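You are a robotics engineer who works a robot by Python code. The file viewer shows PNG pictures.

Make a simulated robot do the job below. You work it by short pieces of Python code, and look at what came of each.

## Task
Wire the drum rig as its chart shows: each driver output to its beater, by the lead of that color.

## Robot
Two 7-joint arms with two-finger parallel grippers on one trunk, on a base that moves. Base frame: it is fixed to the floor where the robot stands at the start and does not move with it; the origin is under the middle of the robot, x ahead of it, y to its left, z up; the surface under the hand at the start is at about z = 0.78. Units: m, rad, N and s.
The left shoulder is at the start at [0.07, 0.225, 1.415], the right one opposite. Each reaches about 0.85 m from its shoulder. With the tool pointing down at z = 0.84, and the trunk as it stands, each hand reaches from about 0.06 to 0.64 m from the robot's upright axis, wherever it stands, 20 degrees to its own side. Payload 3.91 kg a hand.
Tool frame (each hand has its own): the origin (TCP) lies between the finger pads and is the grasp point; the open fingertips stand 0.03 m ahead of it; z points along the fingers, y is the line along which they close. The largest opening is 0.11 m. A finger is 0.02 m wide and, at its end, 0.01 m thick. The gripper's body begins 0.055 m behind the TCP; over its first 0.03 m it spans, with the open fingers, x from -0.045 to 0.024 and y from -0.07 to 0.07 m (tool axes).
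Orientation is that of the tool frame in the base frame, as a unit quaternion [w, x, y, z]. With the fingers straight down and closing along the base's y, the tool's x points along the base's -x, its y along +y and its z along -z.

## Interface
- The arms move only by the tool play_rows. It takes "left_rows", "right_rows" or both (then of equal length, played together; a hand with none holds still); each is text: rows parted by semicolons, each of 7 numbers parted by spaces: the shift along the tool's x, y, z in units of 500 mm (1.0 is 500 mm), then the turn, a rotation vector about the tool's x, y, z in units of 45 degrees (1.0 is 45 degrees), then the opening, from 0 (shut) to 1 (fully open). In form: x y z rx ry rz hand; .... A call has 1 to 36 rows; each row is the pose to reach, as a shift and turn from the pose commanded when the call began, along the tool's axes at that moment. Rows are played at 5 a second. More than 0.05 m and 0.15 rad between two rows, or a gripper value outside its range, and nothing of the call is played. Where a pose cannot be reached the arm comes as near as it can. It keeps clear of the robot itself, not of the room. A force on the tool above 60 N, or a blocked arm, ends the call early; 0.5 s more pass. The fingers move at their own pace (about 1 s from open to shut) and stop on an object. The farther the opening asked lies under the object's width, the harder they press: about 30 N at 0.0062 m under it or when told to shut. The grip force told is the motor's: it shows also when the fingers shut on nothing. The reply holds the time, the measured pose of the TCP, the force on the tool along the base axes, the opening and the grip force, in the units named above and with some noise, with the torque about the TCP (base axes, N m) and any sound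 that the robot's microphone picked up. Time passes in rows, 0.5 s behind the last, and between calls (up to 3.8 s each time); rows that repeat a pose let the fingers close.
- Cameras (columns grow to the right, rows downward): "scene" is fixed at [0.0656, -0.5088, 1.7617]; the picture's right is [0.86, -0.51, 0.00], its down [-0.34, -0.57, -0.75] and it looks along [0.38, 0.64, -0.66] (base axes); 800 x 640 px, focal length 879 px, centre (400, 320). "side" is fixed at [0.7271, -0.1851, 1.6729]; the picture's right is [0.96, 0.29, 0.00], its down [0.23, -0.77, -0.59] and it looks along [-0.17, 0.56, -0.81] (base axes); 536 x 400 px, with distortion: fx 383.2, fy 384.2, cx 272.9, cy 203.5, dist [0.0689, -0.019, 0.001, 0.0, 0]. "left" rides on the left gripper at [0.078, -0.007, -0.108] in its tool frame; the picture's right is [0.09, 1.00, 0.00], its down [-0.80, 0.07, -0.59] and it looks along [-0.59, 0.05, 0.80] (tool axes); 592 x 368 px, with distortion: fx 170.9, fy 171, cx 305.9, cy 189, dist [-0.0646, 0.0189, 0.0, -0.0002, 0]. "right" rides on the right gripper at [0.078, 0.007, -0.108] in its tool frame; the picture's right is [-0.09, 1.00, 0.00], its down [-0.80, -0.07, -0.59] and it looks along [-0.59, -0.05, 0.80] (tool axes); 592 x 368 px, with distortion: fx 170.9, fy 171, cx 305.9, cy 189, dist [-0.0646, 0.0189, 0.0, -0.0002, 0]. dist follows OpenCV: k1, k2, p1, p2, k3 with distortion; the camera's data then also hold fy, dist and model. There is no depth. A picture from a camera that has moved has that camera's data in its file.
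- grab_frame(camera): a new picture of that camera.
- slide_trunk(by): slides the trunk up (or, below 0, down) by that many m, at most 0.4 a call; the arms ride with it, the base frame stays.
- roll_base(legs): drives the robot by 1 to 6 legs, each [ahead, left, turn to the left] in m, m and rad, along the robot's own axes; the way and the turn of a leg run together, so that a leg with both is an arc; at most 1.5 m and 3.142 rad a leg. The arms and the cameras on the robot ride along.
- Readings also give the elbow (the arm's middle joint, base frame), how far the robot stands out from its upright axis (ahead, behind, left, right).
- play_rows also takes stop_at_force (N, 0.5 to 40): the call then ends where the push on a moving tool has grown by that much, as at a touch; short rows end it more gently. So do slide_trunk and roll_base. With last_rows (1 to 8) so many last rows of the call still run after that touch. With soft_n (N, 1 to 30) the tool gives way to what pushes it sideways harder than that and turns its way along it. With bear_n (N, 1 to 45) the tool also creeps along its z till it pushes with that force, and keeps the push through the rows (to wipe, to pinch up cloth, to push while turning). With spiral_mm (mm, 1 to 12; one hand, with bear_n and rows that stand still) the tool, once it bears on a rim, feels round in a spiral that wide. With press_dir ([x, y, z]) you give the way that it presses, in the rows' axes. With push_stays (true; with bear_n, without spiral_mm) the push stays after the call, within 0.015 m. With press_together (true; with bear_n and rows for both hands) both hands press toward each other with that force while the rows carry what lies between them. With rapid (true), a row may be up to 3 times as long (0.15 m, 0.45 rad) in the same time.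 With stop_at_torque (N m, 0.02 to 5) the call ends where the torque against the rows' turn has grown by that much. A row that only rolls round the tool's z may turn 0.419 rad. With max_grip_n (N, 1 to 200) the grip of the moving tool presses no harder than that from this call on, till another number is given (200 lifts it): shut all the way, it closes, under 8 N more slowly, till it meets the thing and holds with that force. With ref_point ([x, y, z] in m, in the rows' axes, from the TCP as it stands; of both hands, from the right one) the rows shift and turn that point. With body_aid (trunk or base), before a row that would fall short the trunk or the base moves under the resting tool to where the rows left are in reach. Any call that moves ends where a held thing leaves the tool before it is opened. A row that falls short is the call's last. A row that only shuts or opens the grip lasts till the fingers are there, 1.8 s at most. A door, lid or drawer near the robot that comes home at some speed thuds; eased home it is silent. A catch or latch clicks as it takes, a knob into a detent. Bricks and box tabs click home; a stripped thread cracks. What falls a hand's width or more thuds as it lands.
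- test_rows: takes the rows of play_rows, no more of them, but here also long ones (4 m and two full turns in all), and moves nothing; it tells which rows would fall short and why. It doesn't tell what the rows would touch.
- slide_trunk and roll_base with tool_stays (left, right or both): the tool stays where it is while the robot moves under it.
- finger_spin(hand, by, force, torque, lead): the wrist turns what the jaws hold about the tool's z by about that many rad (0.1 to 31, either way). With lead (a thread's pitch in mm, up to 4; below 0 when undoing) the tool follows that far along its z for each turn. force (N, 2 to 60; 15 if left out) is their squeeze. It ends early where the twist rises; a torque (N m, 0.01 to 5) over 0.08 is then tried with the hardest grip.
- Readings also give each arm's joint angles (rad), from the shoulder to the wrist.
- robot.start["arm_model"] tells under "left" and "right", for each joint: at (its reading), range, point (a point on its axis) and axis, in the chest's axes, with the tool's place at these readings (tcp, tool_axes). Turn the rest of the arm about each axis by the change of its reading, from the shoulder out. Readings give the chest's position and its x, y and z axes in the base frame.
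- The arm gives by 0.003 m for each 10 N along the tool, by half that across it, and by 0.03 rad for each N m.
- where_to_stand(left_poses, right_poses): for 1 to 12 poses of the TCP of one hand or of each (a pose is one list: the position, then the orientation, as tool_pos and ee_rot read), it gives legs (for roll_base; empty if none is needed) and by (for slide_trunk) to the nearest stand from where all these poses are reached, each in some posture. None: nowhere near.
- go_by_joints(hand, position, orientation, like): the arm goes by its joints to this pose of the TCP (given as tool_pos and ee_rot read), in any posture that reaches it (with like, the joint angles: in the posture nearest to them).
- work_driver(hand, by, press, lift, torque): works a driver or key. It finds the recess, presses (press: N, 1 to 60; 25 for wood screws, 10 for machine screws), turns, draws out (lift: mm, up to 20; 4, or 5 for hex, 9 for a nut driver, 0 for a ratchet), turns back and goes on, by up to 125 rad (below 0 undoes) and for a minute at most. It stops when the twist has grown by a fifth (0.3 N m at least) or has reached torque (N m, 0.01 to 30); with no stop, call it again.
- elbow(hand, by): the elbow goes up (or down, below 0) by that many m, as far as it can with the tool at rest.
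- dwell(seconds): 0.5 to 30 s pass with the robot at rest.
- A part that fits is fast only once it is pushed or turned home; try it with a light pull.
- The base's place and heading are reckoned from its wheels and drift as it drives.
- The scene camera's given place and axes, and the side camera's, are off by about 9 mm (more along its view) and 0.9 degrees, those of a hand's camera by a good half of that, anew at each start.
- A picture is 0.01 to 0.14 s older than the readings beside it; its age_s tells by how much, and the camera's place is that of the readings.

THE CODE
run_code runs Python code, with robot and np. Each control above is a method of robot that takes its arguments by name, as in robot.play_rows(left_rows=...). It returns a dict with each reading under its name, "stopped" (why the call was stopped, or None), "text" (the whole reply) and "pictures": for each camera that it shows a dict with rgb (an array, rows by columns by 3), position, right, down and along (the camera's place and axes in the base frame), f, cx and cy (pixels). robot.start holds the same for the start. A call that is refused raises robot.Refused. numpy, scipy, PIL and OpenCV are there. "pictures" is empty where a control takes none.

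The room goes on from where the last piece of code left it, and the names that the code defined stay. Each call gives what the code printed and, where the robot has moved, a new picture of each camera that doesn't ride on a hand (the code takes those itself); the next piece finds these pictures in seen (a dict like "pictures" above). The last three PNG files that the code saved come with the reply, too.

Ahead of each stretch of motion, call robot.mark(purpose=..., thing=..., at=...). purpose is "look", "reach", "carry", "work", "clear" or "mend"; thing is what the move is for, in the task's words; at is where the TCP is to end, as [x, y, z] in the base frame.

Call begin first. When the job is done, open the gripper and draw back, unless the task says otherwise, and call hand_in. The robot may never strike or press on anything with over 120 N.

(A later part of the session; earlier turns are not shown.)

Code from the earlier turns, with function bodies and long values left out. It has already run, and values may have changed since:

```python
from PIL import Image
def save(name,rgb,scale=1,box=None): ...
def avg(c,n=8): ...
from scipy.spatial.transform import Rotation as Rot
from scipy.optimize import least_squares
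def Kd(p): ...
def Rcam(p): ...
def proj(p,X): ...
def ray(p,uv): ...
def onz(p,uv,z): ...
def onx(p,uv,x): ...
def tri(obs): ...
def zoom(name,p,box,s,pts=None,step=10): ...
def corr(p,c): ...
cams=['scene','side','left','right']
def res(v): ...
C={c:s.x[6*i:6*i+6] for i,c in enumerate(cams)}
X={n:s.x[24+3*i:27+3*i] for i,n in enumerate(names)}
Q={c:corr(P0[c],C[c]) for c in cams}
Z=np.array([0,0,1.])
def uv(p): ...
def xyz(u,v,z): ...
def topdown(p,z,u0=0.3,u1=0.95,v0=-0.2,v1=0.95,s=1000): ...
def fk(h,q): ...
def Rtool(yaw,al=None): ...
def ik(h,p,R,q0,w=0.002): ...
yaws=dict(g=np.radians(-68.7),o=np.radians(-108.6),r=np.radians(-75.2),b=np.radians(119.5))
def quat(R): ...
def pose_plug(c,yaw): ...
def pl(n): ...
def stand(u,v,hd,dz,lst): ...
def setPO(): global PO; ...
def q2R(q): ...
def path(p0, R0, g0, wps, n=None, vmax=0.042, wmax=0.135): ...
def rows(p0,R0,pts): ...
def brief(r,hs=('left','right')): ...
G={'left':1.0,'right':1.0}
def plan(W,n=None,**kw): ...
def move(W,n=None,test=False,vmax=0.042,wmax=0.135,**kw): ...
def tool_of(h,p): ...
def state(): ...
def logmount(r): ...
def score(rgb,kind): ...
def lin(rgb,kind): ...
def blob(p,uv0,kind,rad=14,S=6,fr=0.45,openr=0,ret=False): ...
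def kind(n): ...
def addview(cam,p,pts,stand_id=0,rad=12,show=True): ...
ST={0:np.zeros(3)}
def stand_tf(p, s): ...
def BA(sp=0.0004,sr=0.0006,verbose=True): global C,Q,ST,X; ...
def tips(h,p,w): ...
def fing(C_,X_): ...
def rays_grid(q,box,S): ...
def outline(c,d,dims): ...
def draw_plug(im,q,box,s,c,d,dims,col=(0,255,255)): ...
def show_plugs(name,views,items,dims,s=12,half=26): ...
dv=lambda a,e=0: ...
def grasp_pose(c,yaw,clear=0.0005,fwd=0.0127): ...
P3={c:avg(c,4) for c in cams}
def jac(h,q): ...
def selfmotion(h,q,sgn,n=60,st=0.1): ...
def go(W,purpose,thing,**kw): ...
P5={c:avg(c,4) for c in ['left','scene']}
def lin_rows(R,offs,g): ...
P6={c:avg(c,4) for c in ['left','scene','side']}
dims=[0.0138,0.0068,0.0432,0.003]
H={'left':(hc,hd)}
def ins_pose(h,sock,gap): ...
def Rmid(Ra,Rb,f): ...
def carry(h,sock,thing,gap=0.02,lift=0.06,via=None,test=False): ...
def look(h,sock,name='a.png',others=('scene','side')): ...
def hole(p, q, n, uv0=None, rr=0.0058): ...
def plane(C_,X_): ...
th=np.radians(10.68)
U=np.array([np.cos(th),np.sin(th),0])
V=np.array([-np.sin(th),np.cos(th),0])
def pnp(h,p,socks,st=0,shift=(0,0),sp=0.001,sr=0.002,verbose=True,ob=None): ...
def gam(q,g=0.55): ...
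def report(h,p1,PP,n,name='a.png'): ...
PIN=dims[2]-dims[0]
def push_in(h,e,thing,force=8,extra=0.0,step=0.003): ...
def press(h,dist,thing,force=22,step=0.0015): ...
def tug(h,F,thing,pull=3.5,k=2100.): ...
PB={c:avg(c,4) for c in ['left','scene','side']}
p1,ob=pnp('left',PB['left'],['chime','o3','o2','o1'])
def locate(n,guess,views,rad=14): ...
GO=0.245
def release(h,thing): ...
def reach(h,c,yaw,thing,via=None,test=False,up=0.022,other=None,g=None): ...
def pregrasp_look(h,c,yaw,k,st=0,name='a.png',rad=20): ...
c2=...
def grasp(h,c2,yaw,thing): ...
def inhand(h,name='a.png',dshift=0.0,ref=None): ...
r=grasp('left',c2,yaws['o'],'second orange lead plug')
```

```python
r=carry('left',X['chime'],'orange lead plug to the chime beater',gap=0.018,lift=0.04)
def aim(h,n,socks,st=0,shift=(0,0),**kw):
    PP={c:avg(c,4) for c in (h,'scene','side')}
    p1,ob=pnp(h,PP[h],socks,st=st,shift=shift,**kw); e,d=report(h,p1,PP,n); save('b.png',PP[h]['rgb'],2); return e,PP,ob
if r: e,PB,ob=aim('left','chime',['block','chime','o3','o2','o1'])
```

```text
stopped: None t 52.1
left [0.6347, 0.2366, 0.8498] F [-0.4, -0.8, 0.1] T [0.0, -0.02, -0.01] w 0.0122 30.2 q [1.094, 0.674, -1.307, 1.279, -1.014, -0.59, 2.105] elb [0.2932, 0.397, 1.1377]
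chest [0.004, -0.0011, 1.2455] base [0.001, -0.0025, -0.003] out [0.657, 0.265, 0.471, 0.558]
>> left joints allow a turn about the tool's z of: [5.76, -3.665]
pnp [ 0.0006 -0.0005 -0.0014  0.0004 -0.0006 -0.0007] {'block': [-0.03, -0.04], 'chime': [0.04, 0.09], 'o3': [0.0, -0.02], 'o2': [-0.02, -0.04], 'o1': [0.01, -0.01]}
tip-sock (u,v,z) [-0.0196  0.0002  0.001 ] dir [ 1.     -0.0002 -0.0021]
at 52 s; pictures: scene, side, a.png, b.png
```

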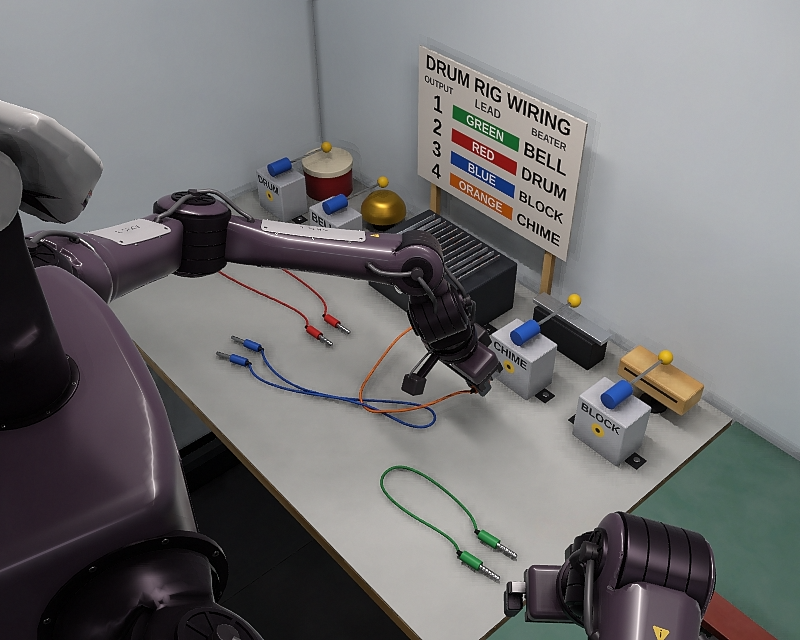

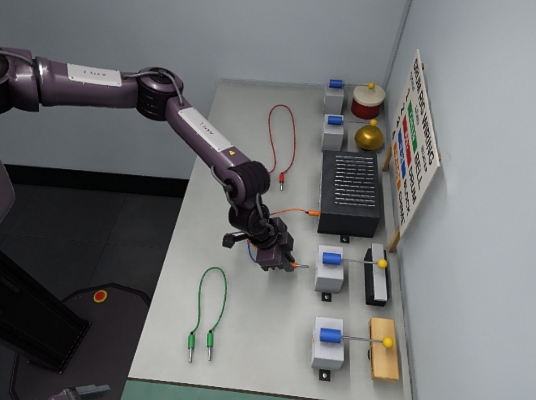

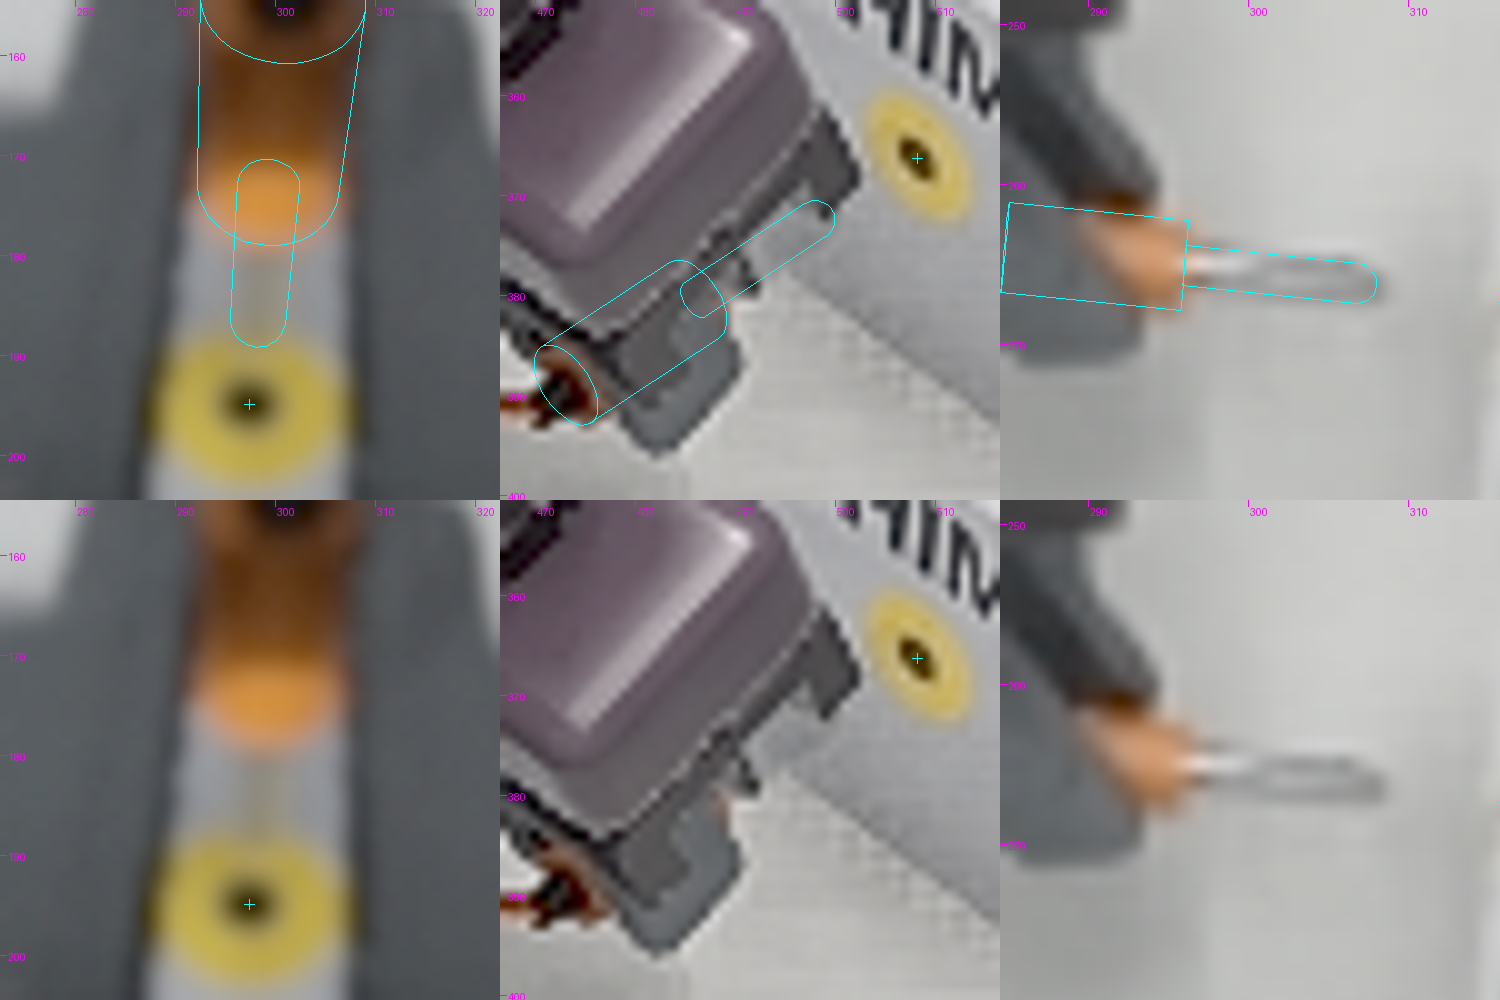

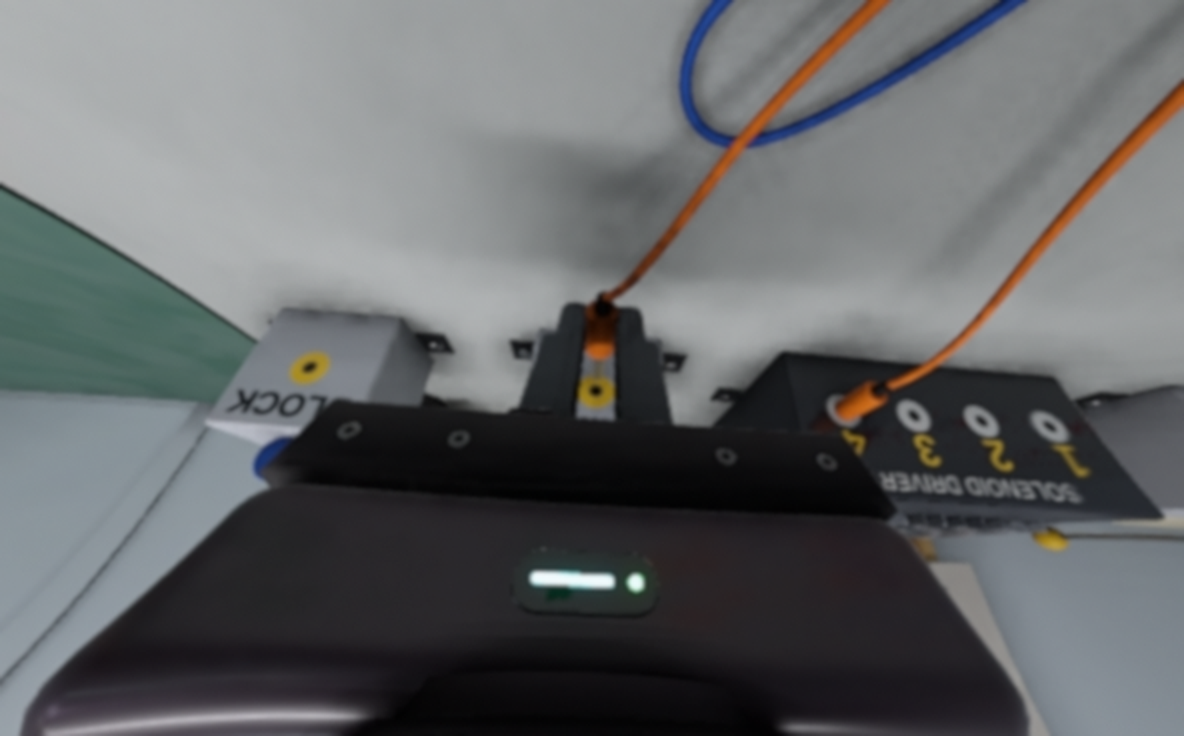

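```python
E0=np.array([0,0.0002,0.0005])
def insert(h,e,thing,over=0.0055):
    e=e-E0; t,R=state()[h]; gap=-e[0]; corrv=-e[1]*V-e[2]*Z; tot=gap+0.012
    us=[];u=0
    while u<tot-1e-6:
        u=min(tot,u+(0.005 if u<gap-0.007 else 0.003)); us.append(u)
    offs=[u*U+corrv*min(1,u/max(gap-0.008,0.003)) for u in us]
    robot.mark(purpose='work',thing=thing,at=(t+corrv+(gap+PIN)*U).tolist())
    r=robot.play_rows(**{h+'_rows':lin_rows(R,offs,0.0)},stop_at_force=7); brief(r,[h])
    t2=state()[h][0]; dep=(t2-t)@U-gap; print('depth',dep,'F',uv(r[h+'_wrist_force']))
    if r['stopped'] is not None: print('EARLY STOP'); return None
    rest=PIN-0.012+over; n=int(np.ceil(rest/0.0025))
    r=robot.play_rows(**{h+'_rows':lin_rows(R,[U*rest*k/n for k in range(1,n+1)],0.0)},stop_at_force=24); brief(r,[h])
    t2=state()[h][0]; print('depth',(t2-t)@U-gap,'F',uv(r[h+'_wrist_force']))
    return r
def seat_check(h,r,thing):
    if r is None or 'snap' not in r['text']: print('NO SNAP'); return None
    return tug(h,uv(r[h+'_wrist_force'])[0],thing,k=2200.)
r=insert('left',e,'orange lead plug into the chime beater')
r2=seat_check('left',r,'light pull on the orange lead plug')
e,PB,ob=aim('left','chime',['block','o3','o2','o1'])
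```

```text
stopped: None t 54.4
left [0.6649, 0.2422, 0.8488] F [-3.4, 0.1, 2.0] T [0.02, 0.0, 0.03] w 0.0122 30.4 q [1.127, 0.593, -1.306, 1.103, -0.984, -0.543, 2.011] elb [0.3066, 0.3754, 1.1392]
chest [0.0047, -0.0013, 1.2467] base [0.0009, -0.0025, -0.003] out [0.688, 0.265, 0.449, 0.558]
>> left joints allow a turn about the tool's z of: [5.76, -3.665]
depth 0.011142662242128867 F [-3.3226  0.7284  2.    ]
stopped: None t 56.7
left [0.6816, 0.2461, 0.8499] F [-14.2, -2.2, 2.8] T [-0.01, 0.31, 0.06] w 0.0122 30.0 q [1.155, 0.525, -1.304, 0.958, -0.984, -0.503, 1.946] elb [0.3165, 0.3605, 1.144]
chest [0.0019, -0.0008, 1.2467] base [0.001, -0.0025, -0.003] out [0.705, 0.265, 0.43, 0.558]
>> left joints allow a turn about the tool's z of: [5.76, -3.84]
>> heard: snap
depth 0.028099232592448314 F [-14.3617   0.4697   2.8   ]
stopped: None t 58.3
left [0.6812, 0.2461, 0.8497] F [1.6, 0.1, 0.0] T [0.06, 0.0, -0.03] w 0.0122 30.3 q [1.143, 0.55, -1.3, 1.011, -0.972, -0.522, 1.962] elb [0.3139, 0.3651, 1.1436]
chest [0.0067, -0.0001, 1.2455] base [0.001, -0.0025, -0.003] out [0.704, 0.265, 0.438, 0.558]
>> left joints allow a turn about the tool's z of: [5.76, -3.665]
back cmd 0.008118969589806896 went [-0.0002  0.0014  0.0002] F [ 1.5908 -0.1983  0.    ]
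pnp [ 0.0007 -0.0013  0.0009 -0.0004 -0.0011 -0.0003] {'block': [-0.01, -0.02], 'o3': [0.02, 0.0], 'o2': [-0.02, -0.0]}
tip-sock (u,v,z) [ 0.0282 -0.      0.0004] dir [ 1.      0.0003 -0.0004]
at 58 s; pictures: scene, side, a.png, b.png
```

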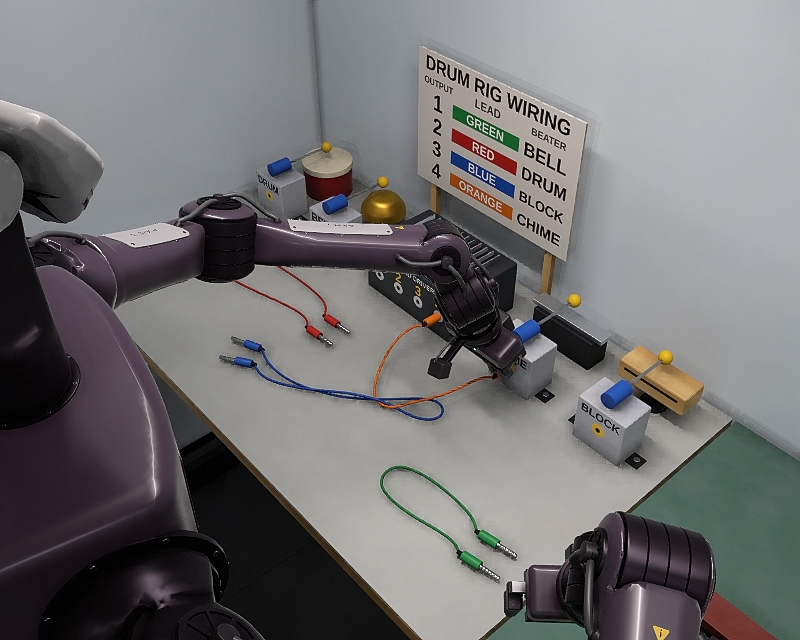

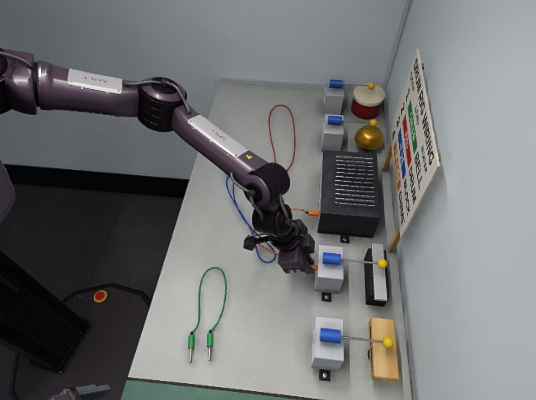

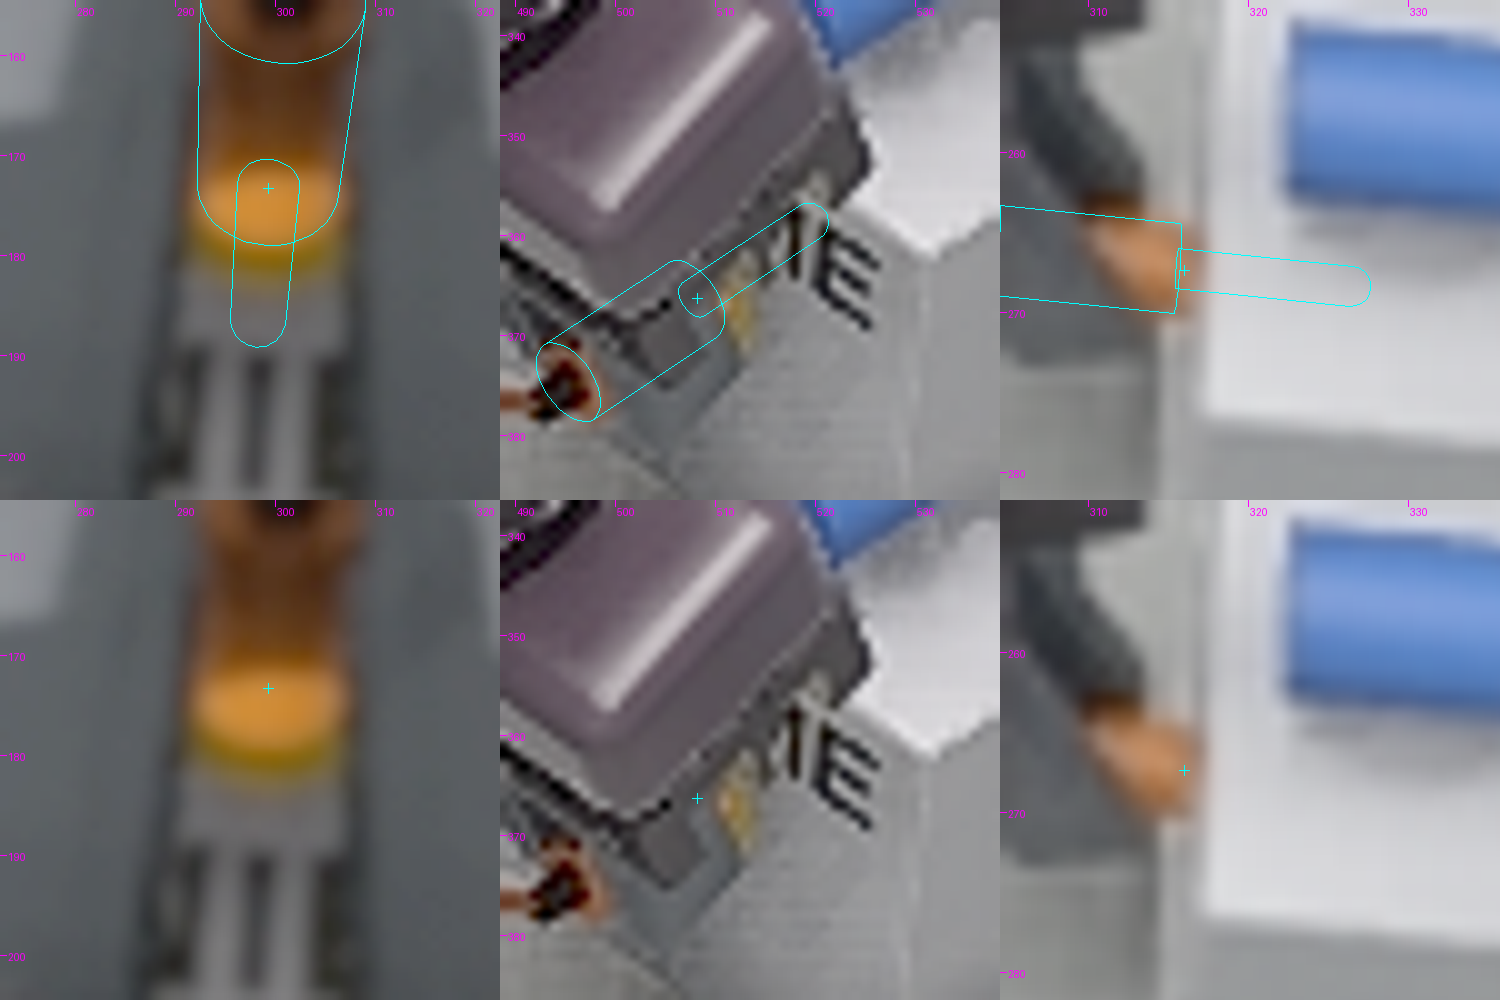

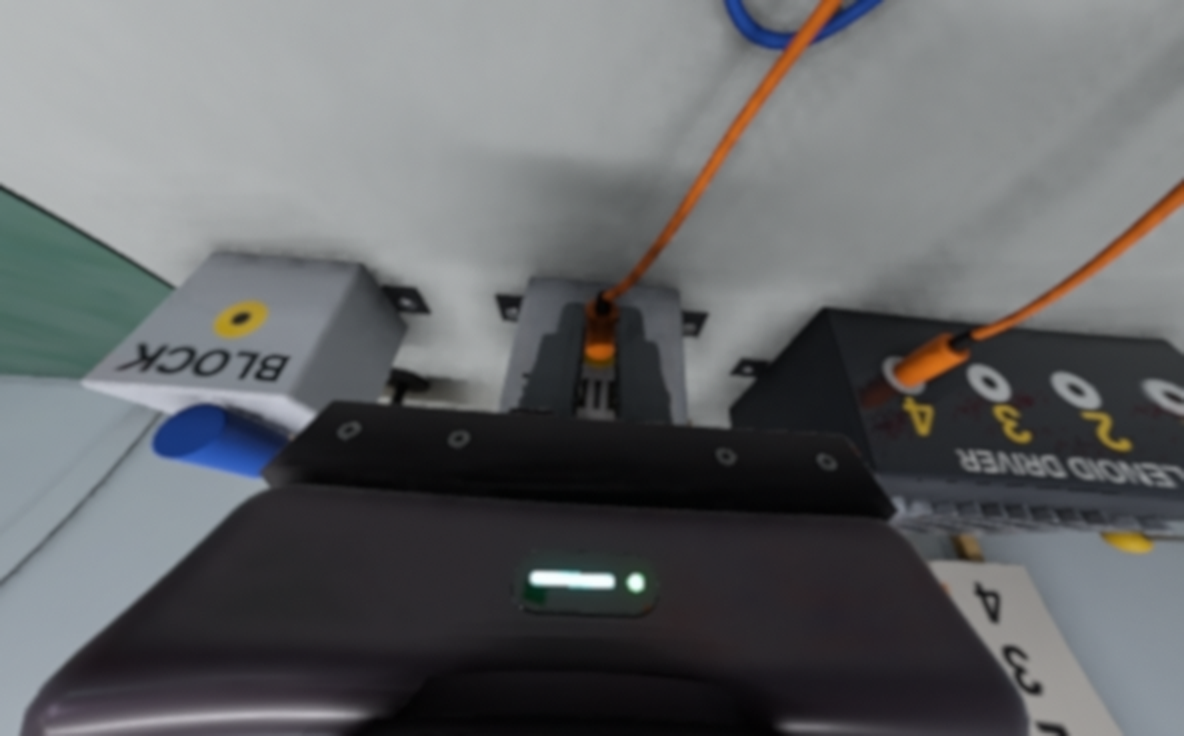

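```python
r=tug('left',0,'light pull on the orange lead plug',pull=2.2)
release('left','orange lead plug in the chime beater')
bB_=xyz(0.055,0.25,0); Rb=Rot.from_euler('z',th).as_matrix()
pg,Rg=grasp_pose(X['rB'],yaws['r'])
pw=pg+0.085*Z-0.015*dv(yaws['r'])
b0=np.array(r['robot x, y, heading']); R0b=Rot.from_euler('z',b0[2]).as_matrix()
pn=R0b@Rb.T@(pw-bB_)+[b0[0],b0[1],0]; Rn=R0b@Rb.T@Rg
t,R=state()['left']
r=go({'left':[(t+0.035*Z-0.014*U,R,GO),(pn,Rn,GO)]},'clear','orange lead plug; on toward the red lead')
```

```text
stopped: None t 59.0
left [0.6811, 0.2461, 0.8497] F [5.9, 0.1, -0.9] T [0.03, -0.07, 0.01] w 0.0122 29.8 q [1.141, 0.557, -1.3, 1.023, -0.967, -0.525, 1.965] elb [0.3119, 0.369, 1.142]
chest [0.0068, 0.0002, 1.2454] base [0.001, -0.0025, -0.003] out [0.704, 0.265, 0.44, 0.558]
>> left joints allow a turn about the tool's z of: [5.76, -3.665]
back cmd 0.0010476190476190477 went [ 0.0007  0.0006 -0.0007] F [ 5.8163 -0.9951 -0.9   ]
stopped: None t 60.9
left [0.6784, 0.2453, 0.8495] F [0.7, 0.2, 0.4] T [-0.01, 0.02, 0.0] w 0.0273 0.1 q [1.14, 0.559, -1.299, 1.026, -0.969, -0.529, 1.967] elb [0.3118, 0.3684, 1.1399]
chest [0.0051, -0.001, 1.2461] base [0.001, -0.0025, -0.003] out [0.704, 0.265, 0.44, 0.558]
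>> left joints allow a turn about the tool's z of: [5.76, -3.665]
stopped: None t 64.4
left [0.5715, 0.1928, 0.8973] F [-0.6, 0.9, -0.6] T [0.02, -0.03, 0.01] w 0.0273 0.0 q [1.3, 0.738, -1.463, 1.248, -1.204, 0.209, 0.555] elb [0.2961, 0.4114, 1.1867]
chest [0.005, -0.0008, 1.2464] base [0.001, -0.0025, -0.003] out [0.628, 0.265, 0.481, 0.558]
>> left joints allow a turn about the tool's z of: [4.014, -2.618]
at 64 s; pictures: scene, side
```

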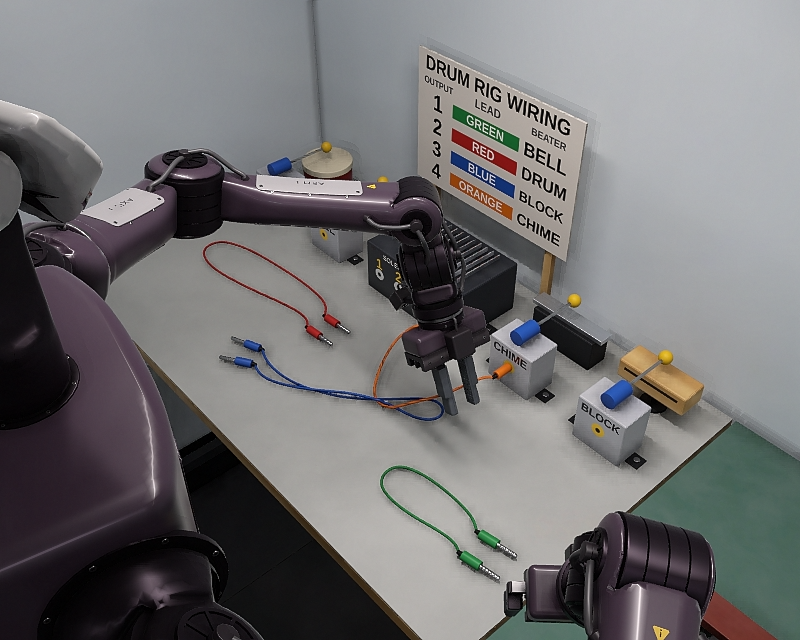

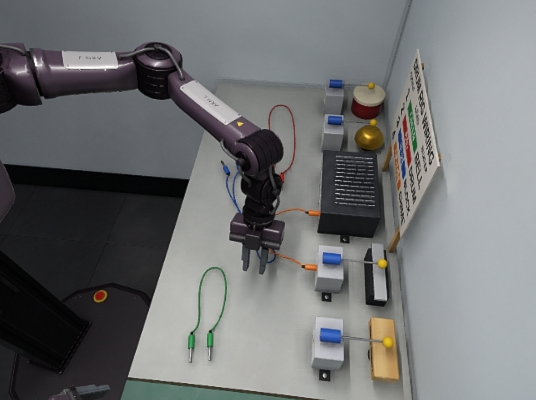

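```python
def leg_to(b0,pos,hd):
    w=hd-b0[2]; d=Rot.from_euler('z',-b0[2]).apply([pos[0]-b0[0],pos[1]-b0[1],0])[:2]
    M=np.eye(2) if abs(w)<1e-4 else np.array([[np.sin(w),-(1-np.cos(w))],[1-np.cos(w),np.sin(w)]])/w
    a=np.linalg.solve(M,d); return [float(a[0]),float(a[1]),float(w)]
leg=leg_to(np.array(r['robot x, y, heading']),bB_,th); print(leg,bB_)
robot.mark(purpose='reach',thing='red lead plug',at=pw.tolist())
r=robot.roll_base(legs=[leg]); brief(r)
PC={c:avg(c,4) for c in cams}
for nm,h in(('a.png','left'),('b.png','right')):
    q=corr(PC[h],C[h]); zoom(nm,q,(0,0,592,240),2,proj(q,[X[n] for n in X if (X[n]-q['position'])@q['along']>0.05]),20)
```

```text
[0.030392323504785577, 0.25704566498396825, 0.1894011641129944] [0.0077 0.2559 0.    ]
stopped: None t 66.9
left [0.5292, 0.5586, 0.8975] F [0.1, -0.1, -0.7] T [-0.01, 0.0, 0.02] w 0.0273 0.2 q [1.3, 0.74, -1.461, 1.25, -1.204, 0.208, 0.559] elb [0.2182, 0.7228, 1.1841]
right [0.4913, 0.1703, 0.9706] F [-0.2, -0.4, 0.6] T [0.05, 0.02, 0.02] w 0.1101 0.0 q [0.911, 1.063, -0.897, 2.035, -1.337, -0.168, 1.37] elb [0.2972, -0.1712, 1.1566]
chest [0.0104, 0.2606, 1.2445] base [0.0067, 0.2576, 0.194] out [0.628, 0.265, 0.481, 0.558]
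at 67 s; pictures: scene, side, a.png, b.png
```

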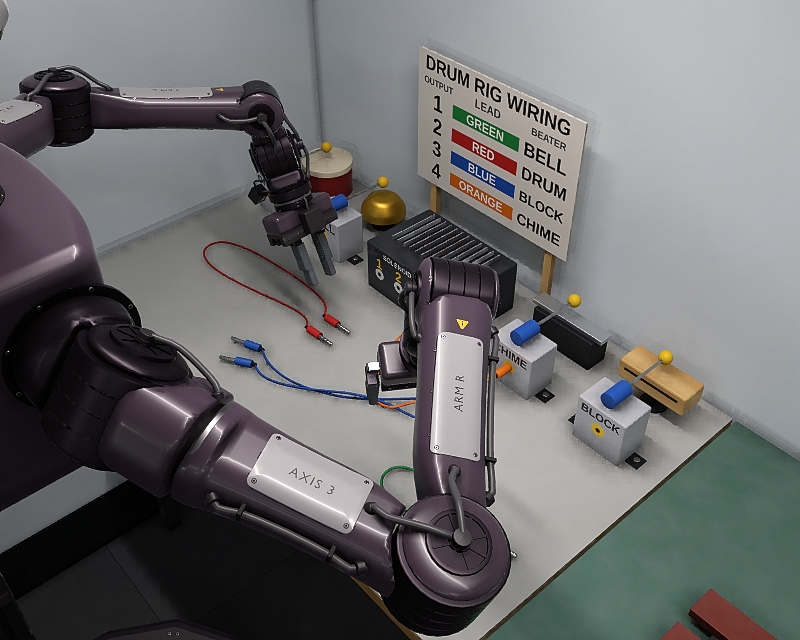

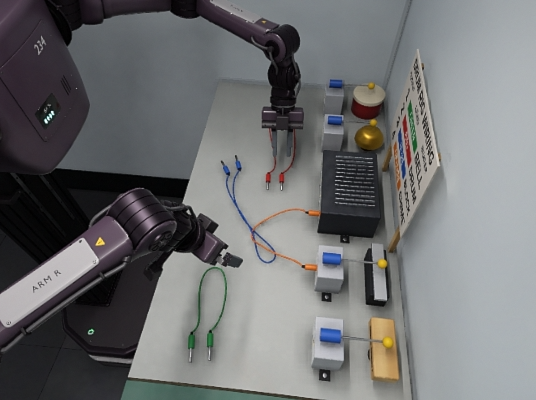

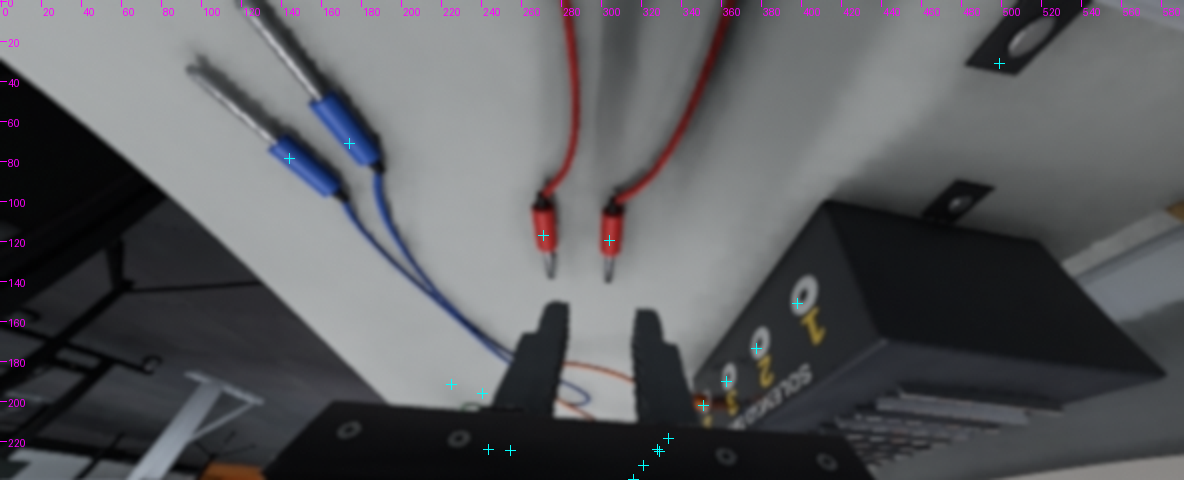

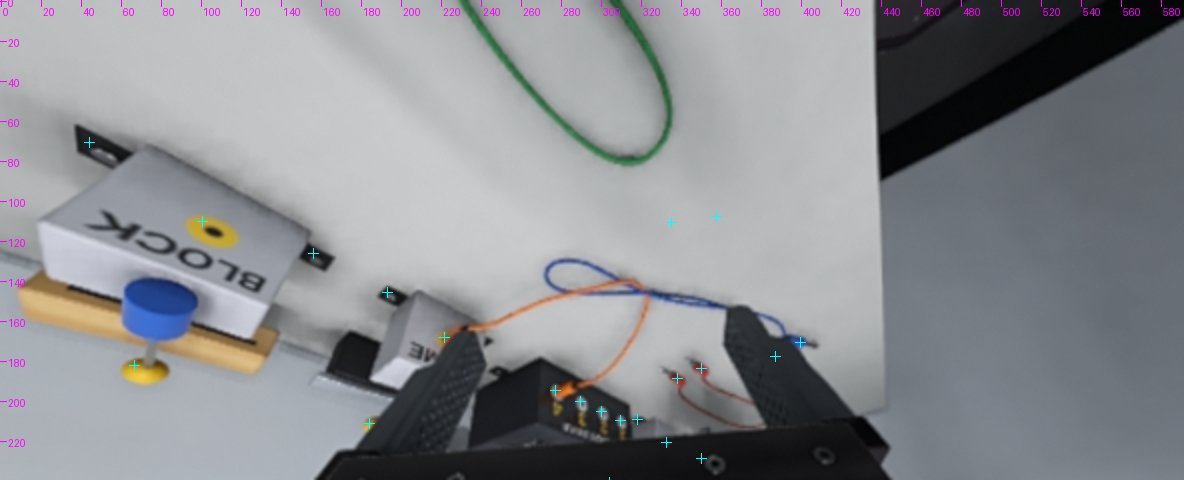

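```python
def fit_stand(obs,s0=np.zeros(3)):
    # obs: list of (hand, raw picture, {name:uv})
    def f(v):
        r=[]
        for i,(h,p,ob) in enumerate(obs):
            D=v[3+6*i:9+6*i]; q=corr(corr(stand_tf(p,v[:3]+1e-12),D),C[h]); ns=list(ob)
            sg=np.array([0.3 if kind(n) in('y','w') else 0.8 for n in ns])[:,None]
            r+=list(((proj(q,[X[n] for n in ns])-np.array([ob[n] for n in ns]))/sg).ravel())+list(D[:3]/0.002)+list(D[3:]/0.001)
        return np.r_[r,v[:3]/0.02]
    s=least_squares(f,np.r_[s0,np.zeros(6*len(obs))],x_scale=0.001,loss='soft_l1',f_scale=2); print('stand',s.x[:3],'res',s.fun.round(1)); return s.x[:3]
qL=corr(PC['left'],C['left']); qR=corr(PC['right'],C['right'])
obL={'rA':blob(PC['left'],(272,113),'r',18,openr=1.5),'rB':blob(PC['left'],(305,115),'r',18,openr=1.5),'o1':blob(PC['left'],(401,146.5),'w',12,fr=0.6),'sbell':np.array([515.,17])}
obL['o1']=hole(PC['left'],qL,'o1',(401.3,147)); obL['o2']=hole(PC['left'],qL,'o2',(379.5,171)); obL.pop('sbell')
obR={'block':hole(PC['right'],qR,'block',(105.5,115)),'bblock':np.array([71.5,184.0]),'rA':blob(PC['right'],(351,183),'r',8,openr=0.8),'rB':blob(PC['right'],(338.5,189),'r',8,openr=0.8),'sblock':np.array([51.,76.5])}
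print(obL,obR); obR.pop('bblock')
ST[1]=fit_stand([('left',PC['left'],obL),('right',PC['right'],obR)])
CUR=1
_avg=avg
def avg(c,n=4):
    p=_avg(c,n)
    return stand_tf(p,ST[CUR]) if c in('left','right') else p
def state():
    return {h:tool_of(h,stand_tf(robot.grab_frame(camera=h)['pictures'][h],ST[CUR])) for h in ['left','right']}
for nm,h in(('a.png','left'),('b.png','right')):
    q=corr(avg(h),C[h]); zoom(nm,q,(0,0,592,240),2,proj(q,[X[n] for n in X if (X[n]-q['position'])@q['along']>0.05]),20)
```

```text
{'rA': array([271.9804, 114.5488]), 'rB': array([305.0666, 117.0472]), 'o1': array([401.1532, 147.2415]), 'o2': array([379.1812, 171.0721])} {'block': array([106.4   , 115.5292]), 'bblock': array([ 71.5, 184. ]), 'rA': array([350.3424, 184.7131]), 'rB': array([338.788 , 189.7544]), 'sblock': array([51. , 76.5])}
stand [-0.0001 -0.0054 -0.0043] res [-0.5 -1.1 -0.2 -1.2 -0.4  0.6  0.9  0.4 -0.2  0.1  0.6  0.2  0.7 -0.8 -1.  -1.2  0.2  0.1  0.  -0.1  2.6  1.9  0.1  0.5  0.5 -0.1 -1.3  0.1 -0.
 -0.3 -0.2]
at 67 s; pictures: a.png, b.png
```

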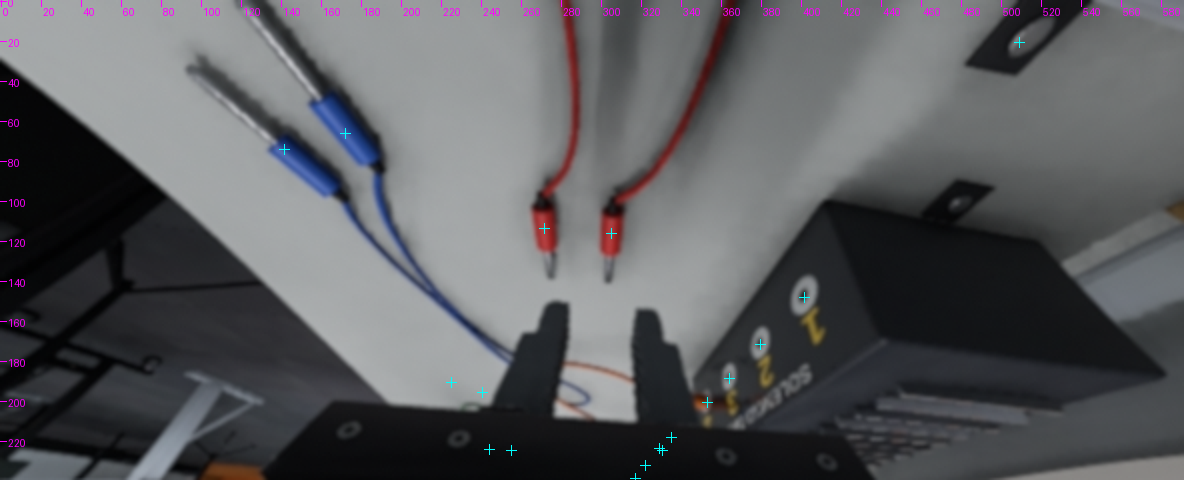

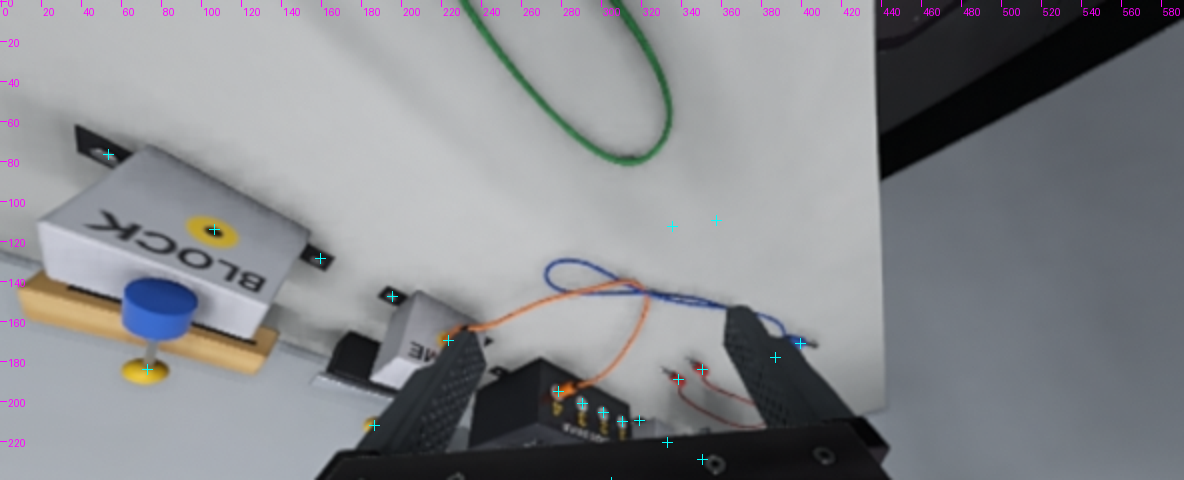

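```python
print('wall',uv(onz(Q['scene'],(130,240),0.78)),uv(onz(Q['scene'],(250,183),0.78)),uv(onz(Q['side'],(300,84),0.78)))
p=avg('left'); q=corr(p,C['left'])
show_plugs('b.png',[q,corr(PC['side'],C['side'])],[(X[n]*[1,1,0]+0.7873*Z,dv(yaws['r'])) for n in('rB','rA')],dims,s=10,half=30)
pg,Rg=grasp_pose(X['rB'],yaws['r'])
r=go({'left':[(pg+0.045*Z-0.005*dv(yaws['r']),Rg,GO),(pg+0.022*Z,Rg,GO)]},'reach','red lead plug',vmax=0.03)
if r:
    PP,q,c2=pregrasp_look('left',X['rB'],yaws['r'],'r')
    show_plugs('a.png',[q,corr(PP['scene'],C['scene'])],[(c2*[1,1,0]+0.7873*Z-0.0008*dv(yaws['r']),dv(yaws['r']))],dims,s=8,half=40)
```

```text
wall [0.4869 0.8663 0.78  ] [0.7753 0.8848 0.78  ] [0.6542 0.8758 0.78  ]
stopped: None t 68.4
left [0.5366, 0.5452, 0.8331] F [0.4, 0.4, 1.1] T [-0.03, 0.02, -0.02] w 0.0273 0.0 q [1.206, 0.644, -1.497, 1.112, -1.098, 0.192, 0.496] elb [0.2344, 0.703, 1.1561]
chest [0.0106, 0.2602, 1.2445] base [0.0067, 0.2575, 0.194] out [0.631, 0.265, 0.456, 0.558]
>> left joints allow a turn about the tool's z of: [4.189, -2.793]
plug seen [0.5398 0.527  0.789 ] shift [ 0.001  -0.0011  0.    ] px [0.6018 1.0062]
at 68 s; pictures: scene, side, b.png, a.png
```

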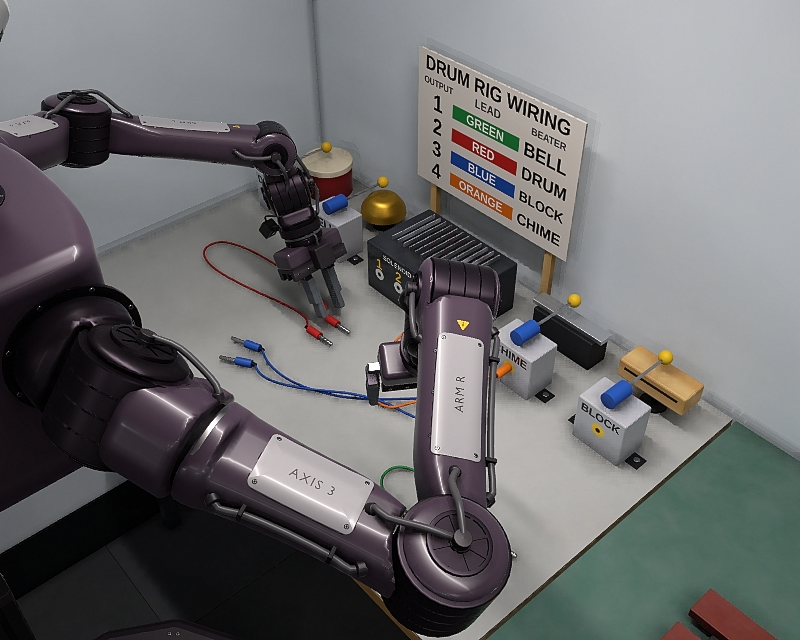

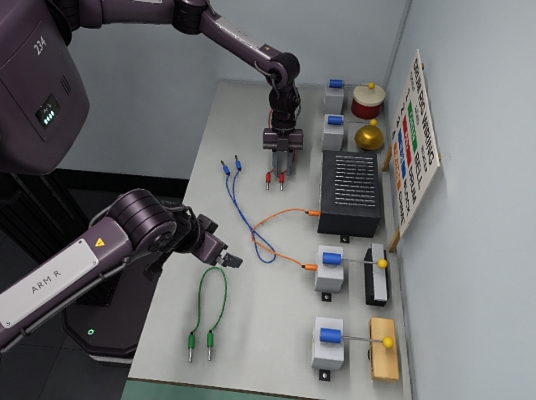

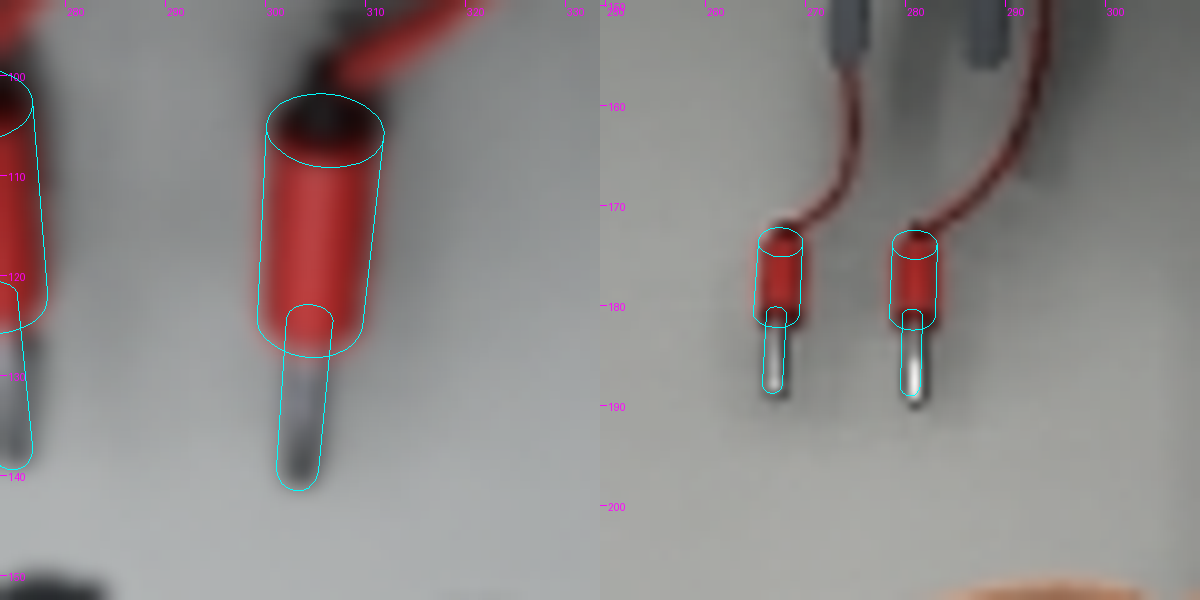

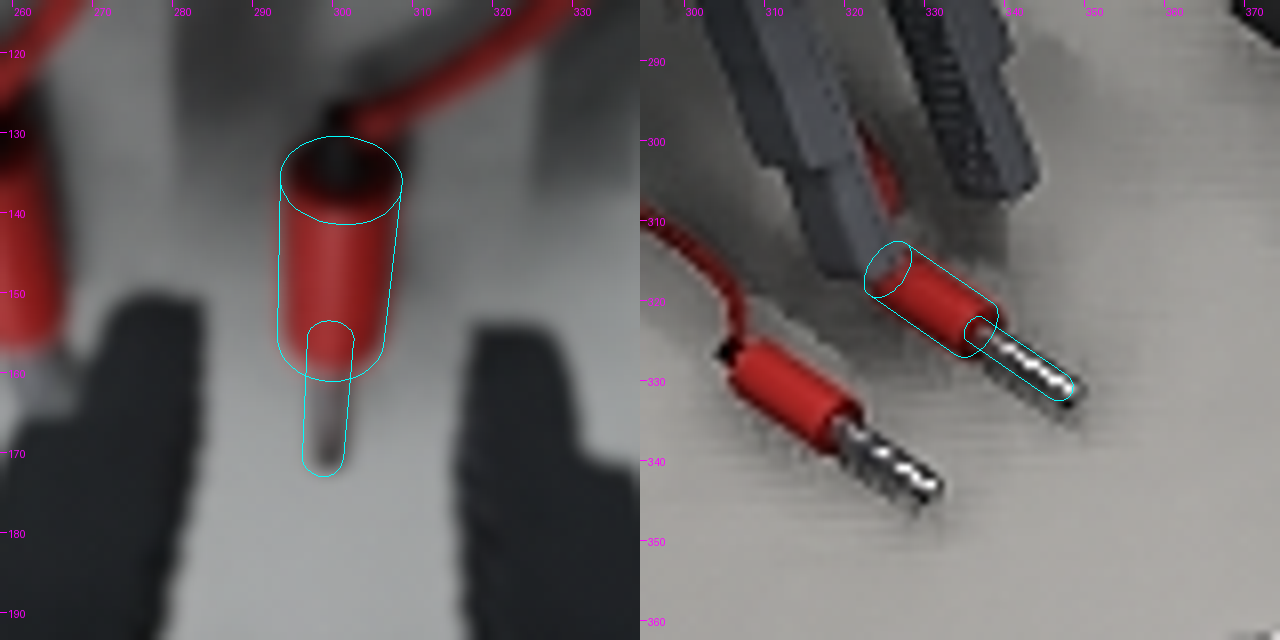

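```python
yr=yaws['r']+np.radians(0.7)
r=grasp('left',c2,yr,'red lead plug')
pin=inhand('left',ref=P6['left'])
carry('left',X['drum'],'red lead plug to the drum beater',gap=0.018,lift=0.045,test=True)
pe,Re=ins_pose('left',X['drum'],-PIN-0.008); t,R=state()['left']
pe0,_=ins_pose('left',X['drum'],0.018)
move({'left':[(t+0.03*Z,R,0),((t+pe0)/2+0.04*Z-0.02*U,Rmid(R,Re,0.6),0),(pe0-0.025*U,Re,0),(pe,Re,0)]},test=True)
```

```text
stopped: None t 69.4
left [0.5358, 0.5426, 0.8166] F [-0.8, -0.4, 0.3] T [0.0, -0.01, -0.01] w 0.0273 0.1 q [1.171, 0.632, -1.497, 1.091, -1.058, 0.183, 0.494] elb [0.229, 0.6949, 1.1498]
chest [0.0106, 0.2601, 1.2445] base [0.0067, 0.2575, 0.194] out [0.63, 0.265, 0.453, 0.558]
>> left joints allow a turn about the tool's z of: [4.189, -2.793]
stopped: stopped in row 6 (left hand): the force on the tool changed by as much as was asked; the commanded pose now lies on the row's line, as far along as the tool got t 71.1
left [0.5346, 0.544, 0.8131] F [-0.9, -0.1, -1.2] T [0.02, -0.01, -0.01] w 0.0273 0.0 q [1.162, 0.63, -1.499, 1.084, -1.049, 0.183, 0.487] elb [0.2293, 0.696, 1.1449]
chest [0.0106, 0.2602, 1.2444] base [0.0067, 0.2575, 0.194] out [0.629, 0.265, 0.452, 0.558]
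>> left joints allow a turn about the tool's z of: [4.189, -2.793]
>> stopped in row 6 (left hand): the force on the tool changed by as much as was asked; the commanded pose now lies on the row's line, as far along as the tool got
at touch [ 0.0001 -0.     -0.0006]
stopped: None t 71.8
left [0.5347, 0.5443, 0.8133] F [0.0, -0.5, 0.2] T [0.01, -0.02, -0.01] w 0.0125 29.6 q [1.164, 0.63, -1.499, 1.082, -1.051, 0.183, 0.487] elb [0.2293, 0.696, 1.1449]
chest [0.0105, 0.2602, 1.2445] base [0.0067, 0.2575, 0.194] out [0.629, 0.265, 0.452, 0.558]
>> left joints allow a turn about the tool's z of: [4.189, -2.793]
15 every row is in reach
16 every row is in reach
at 72 s; pictures: scene, side, a.png
```

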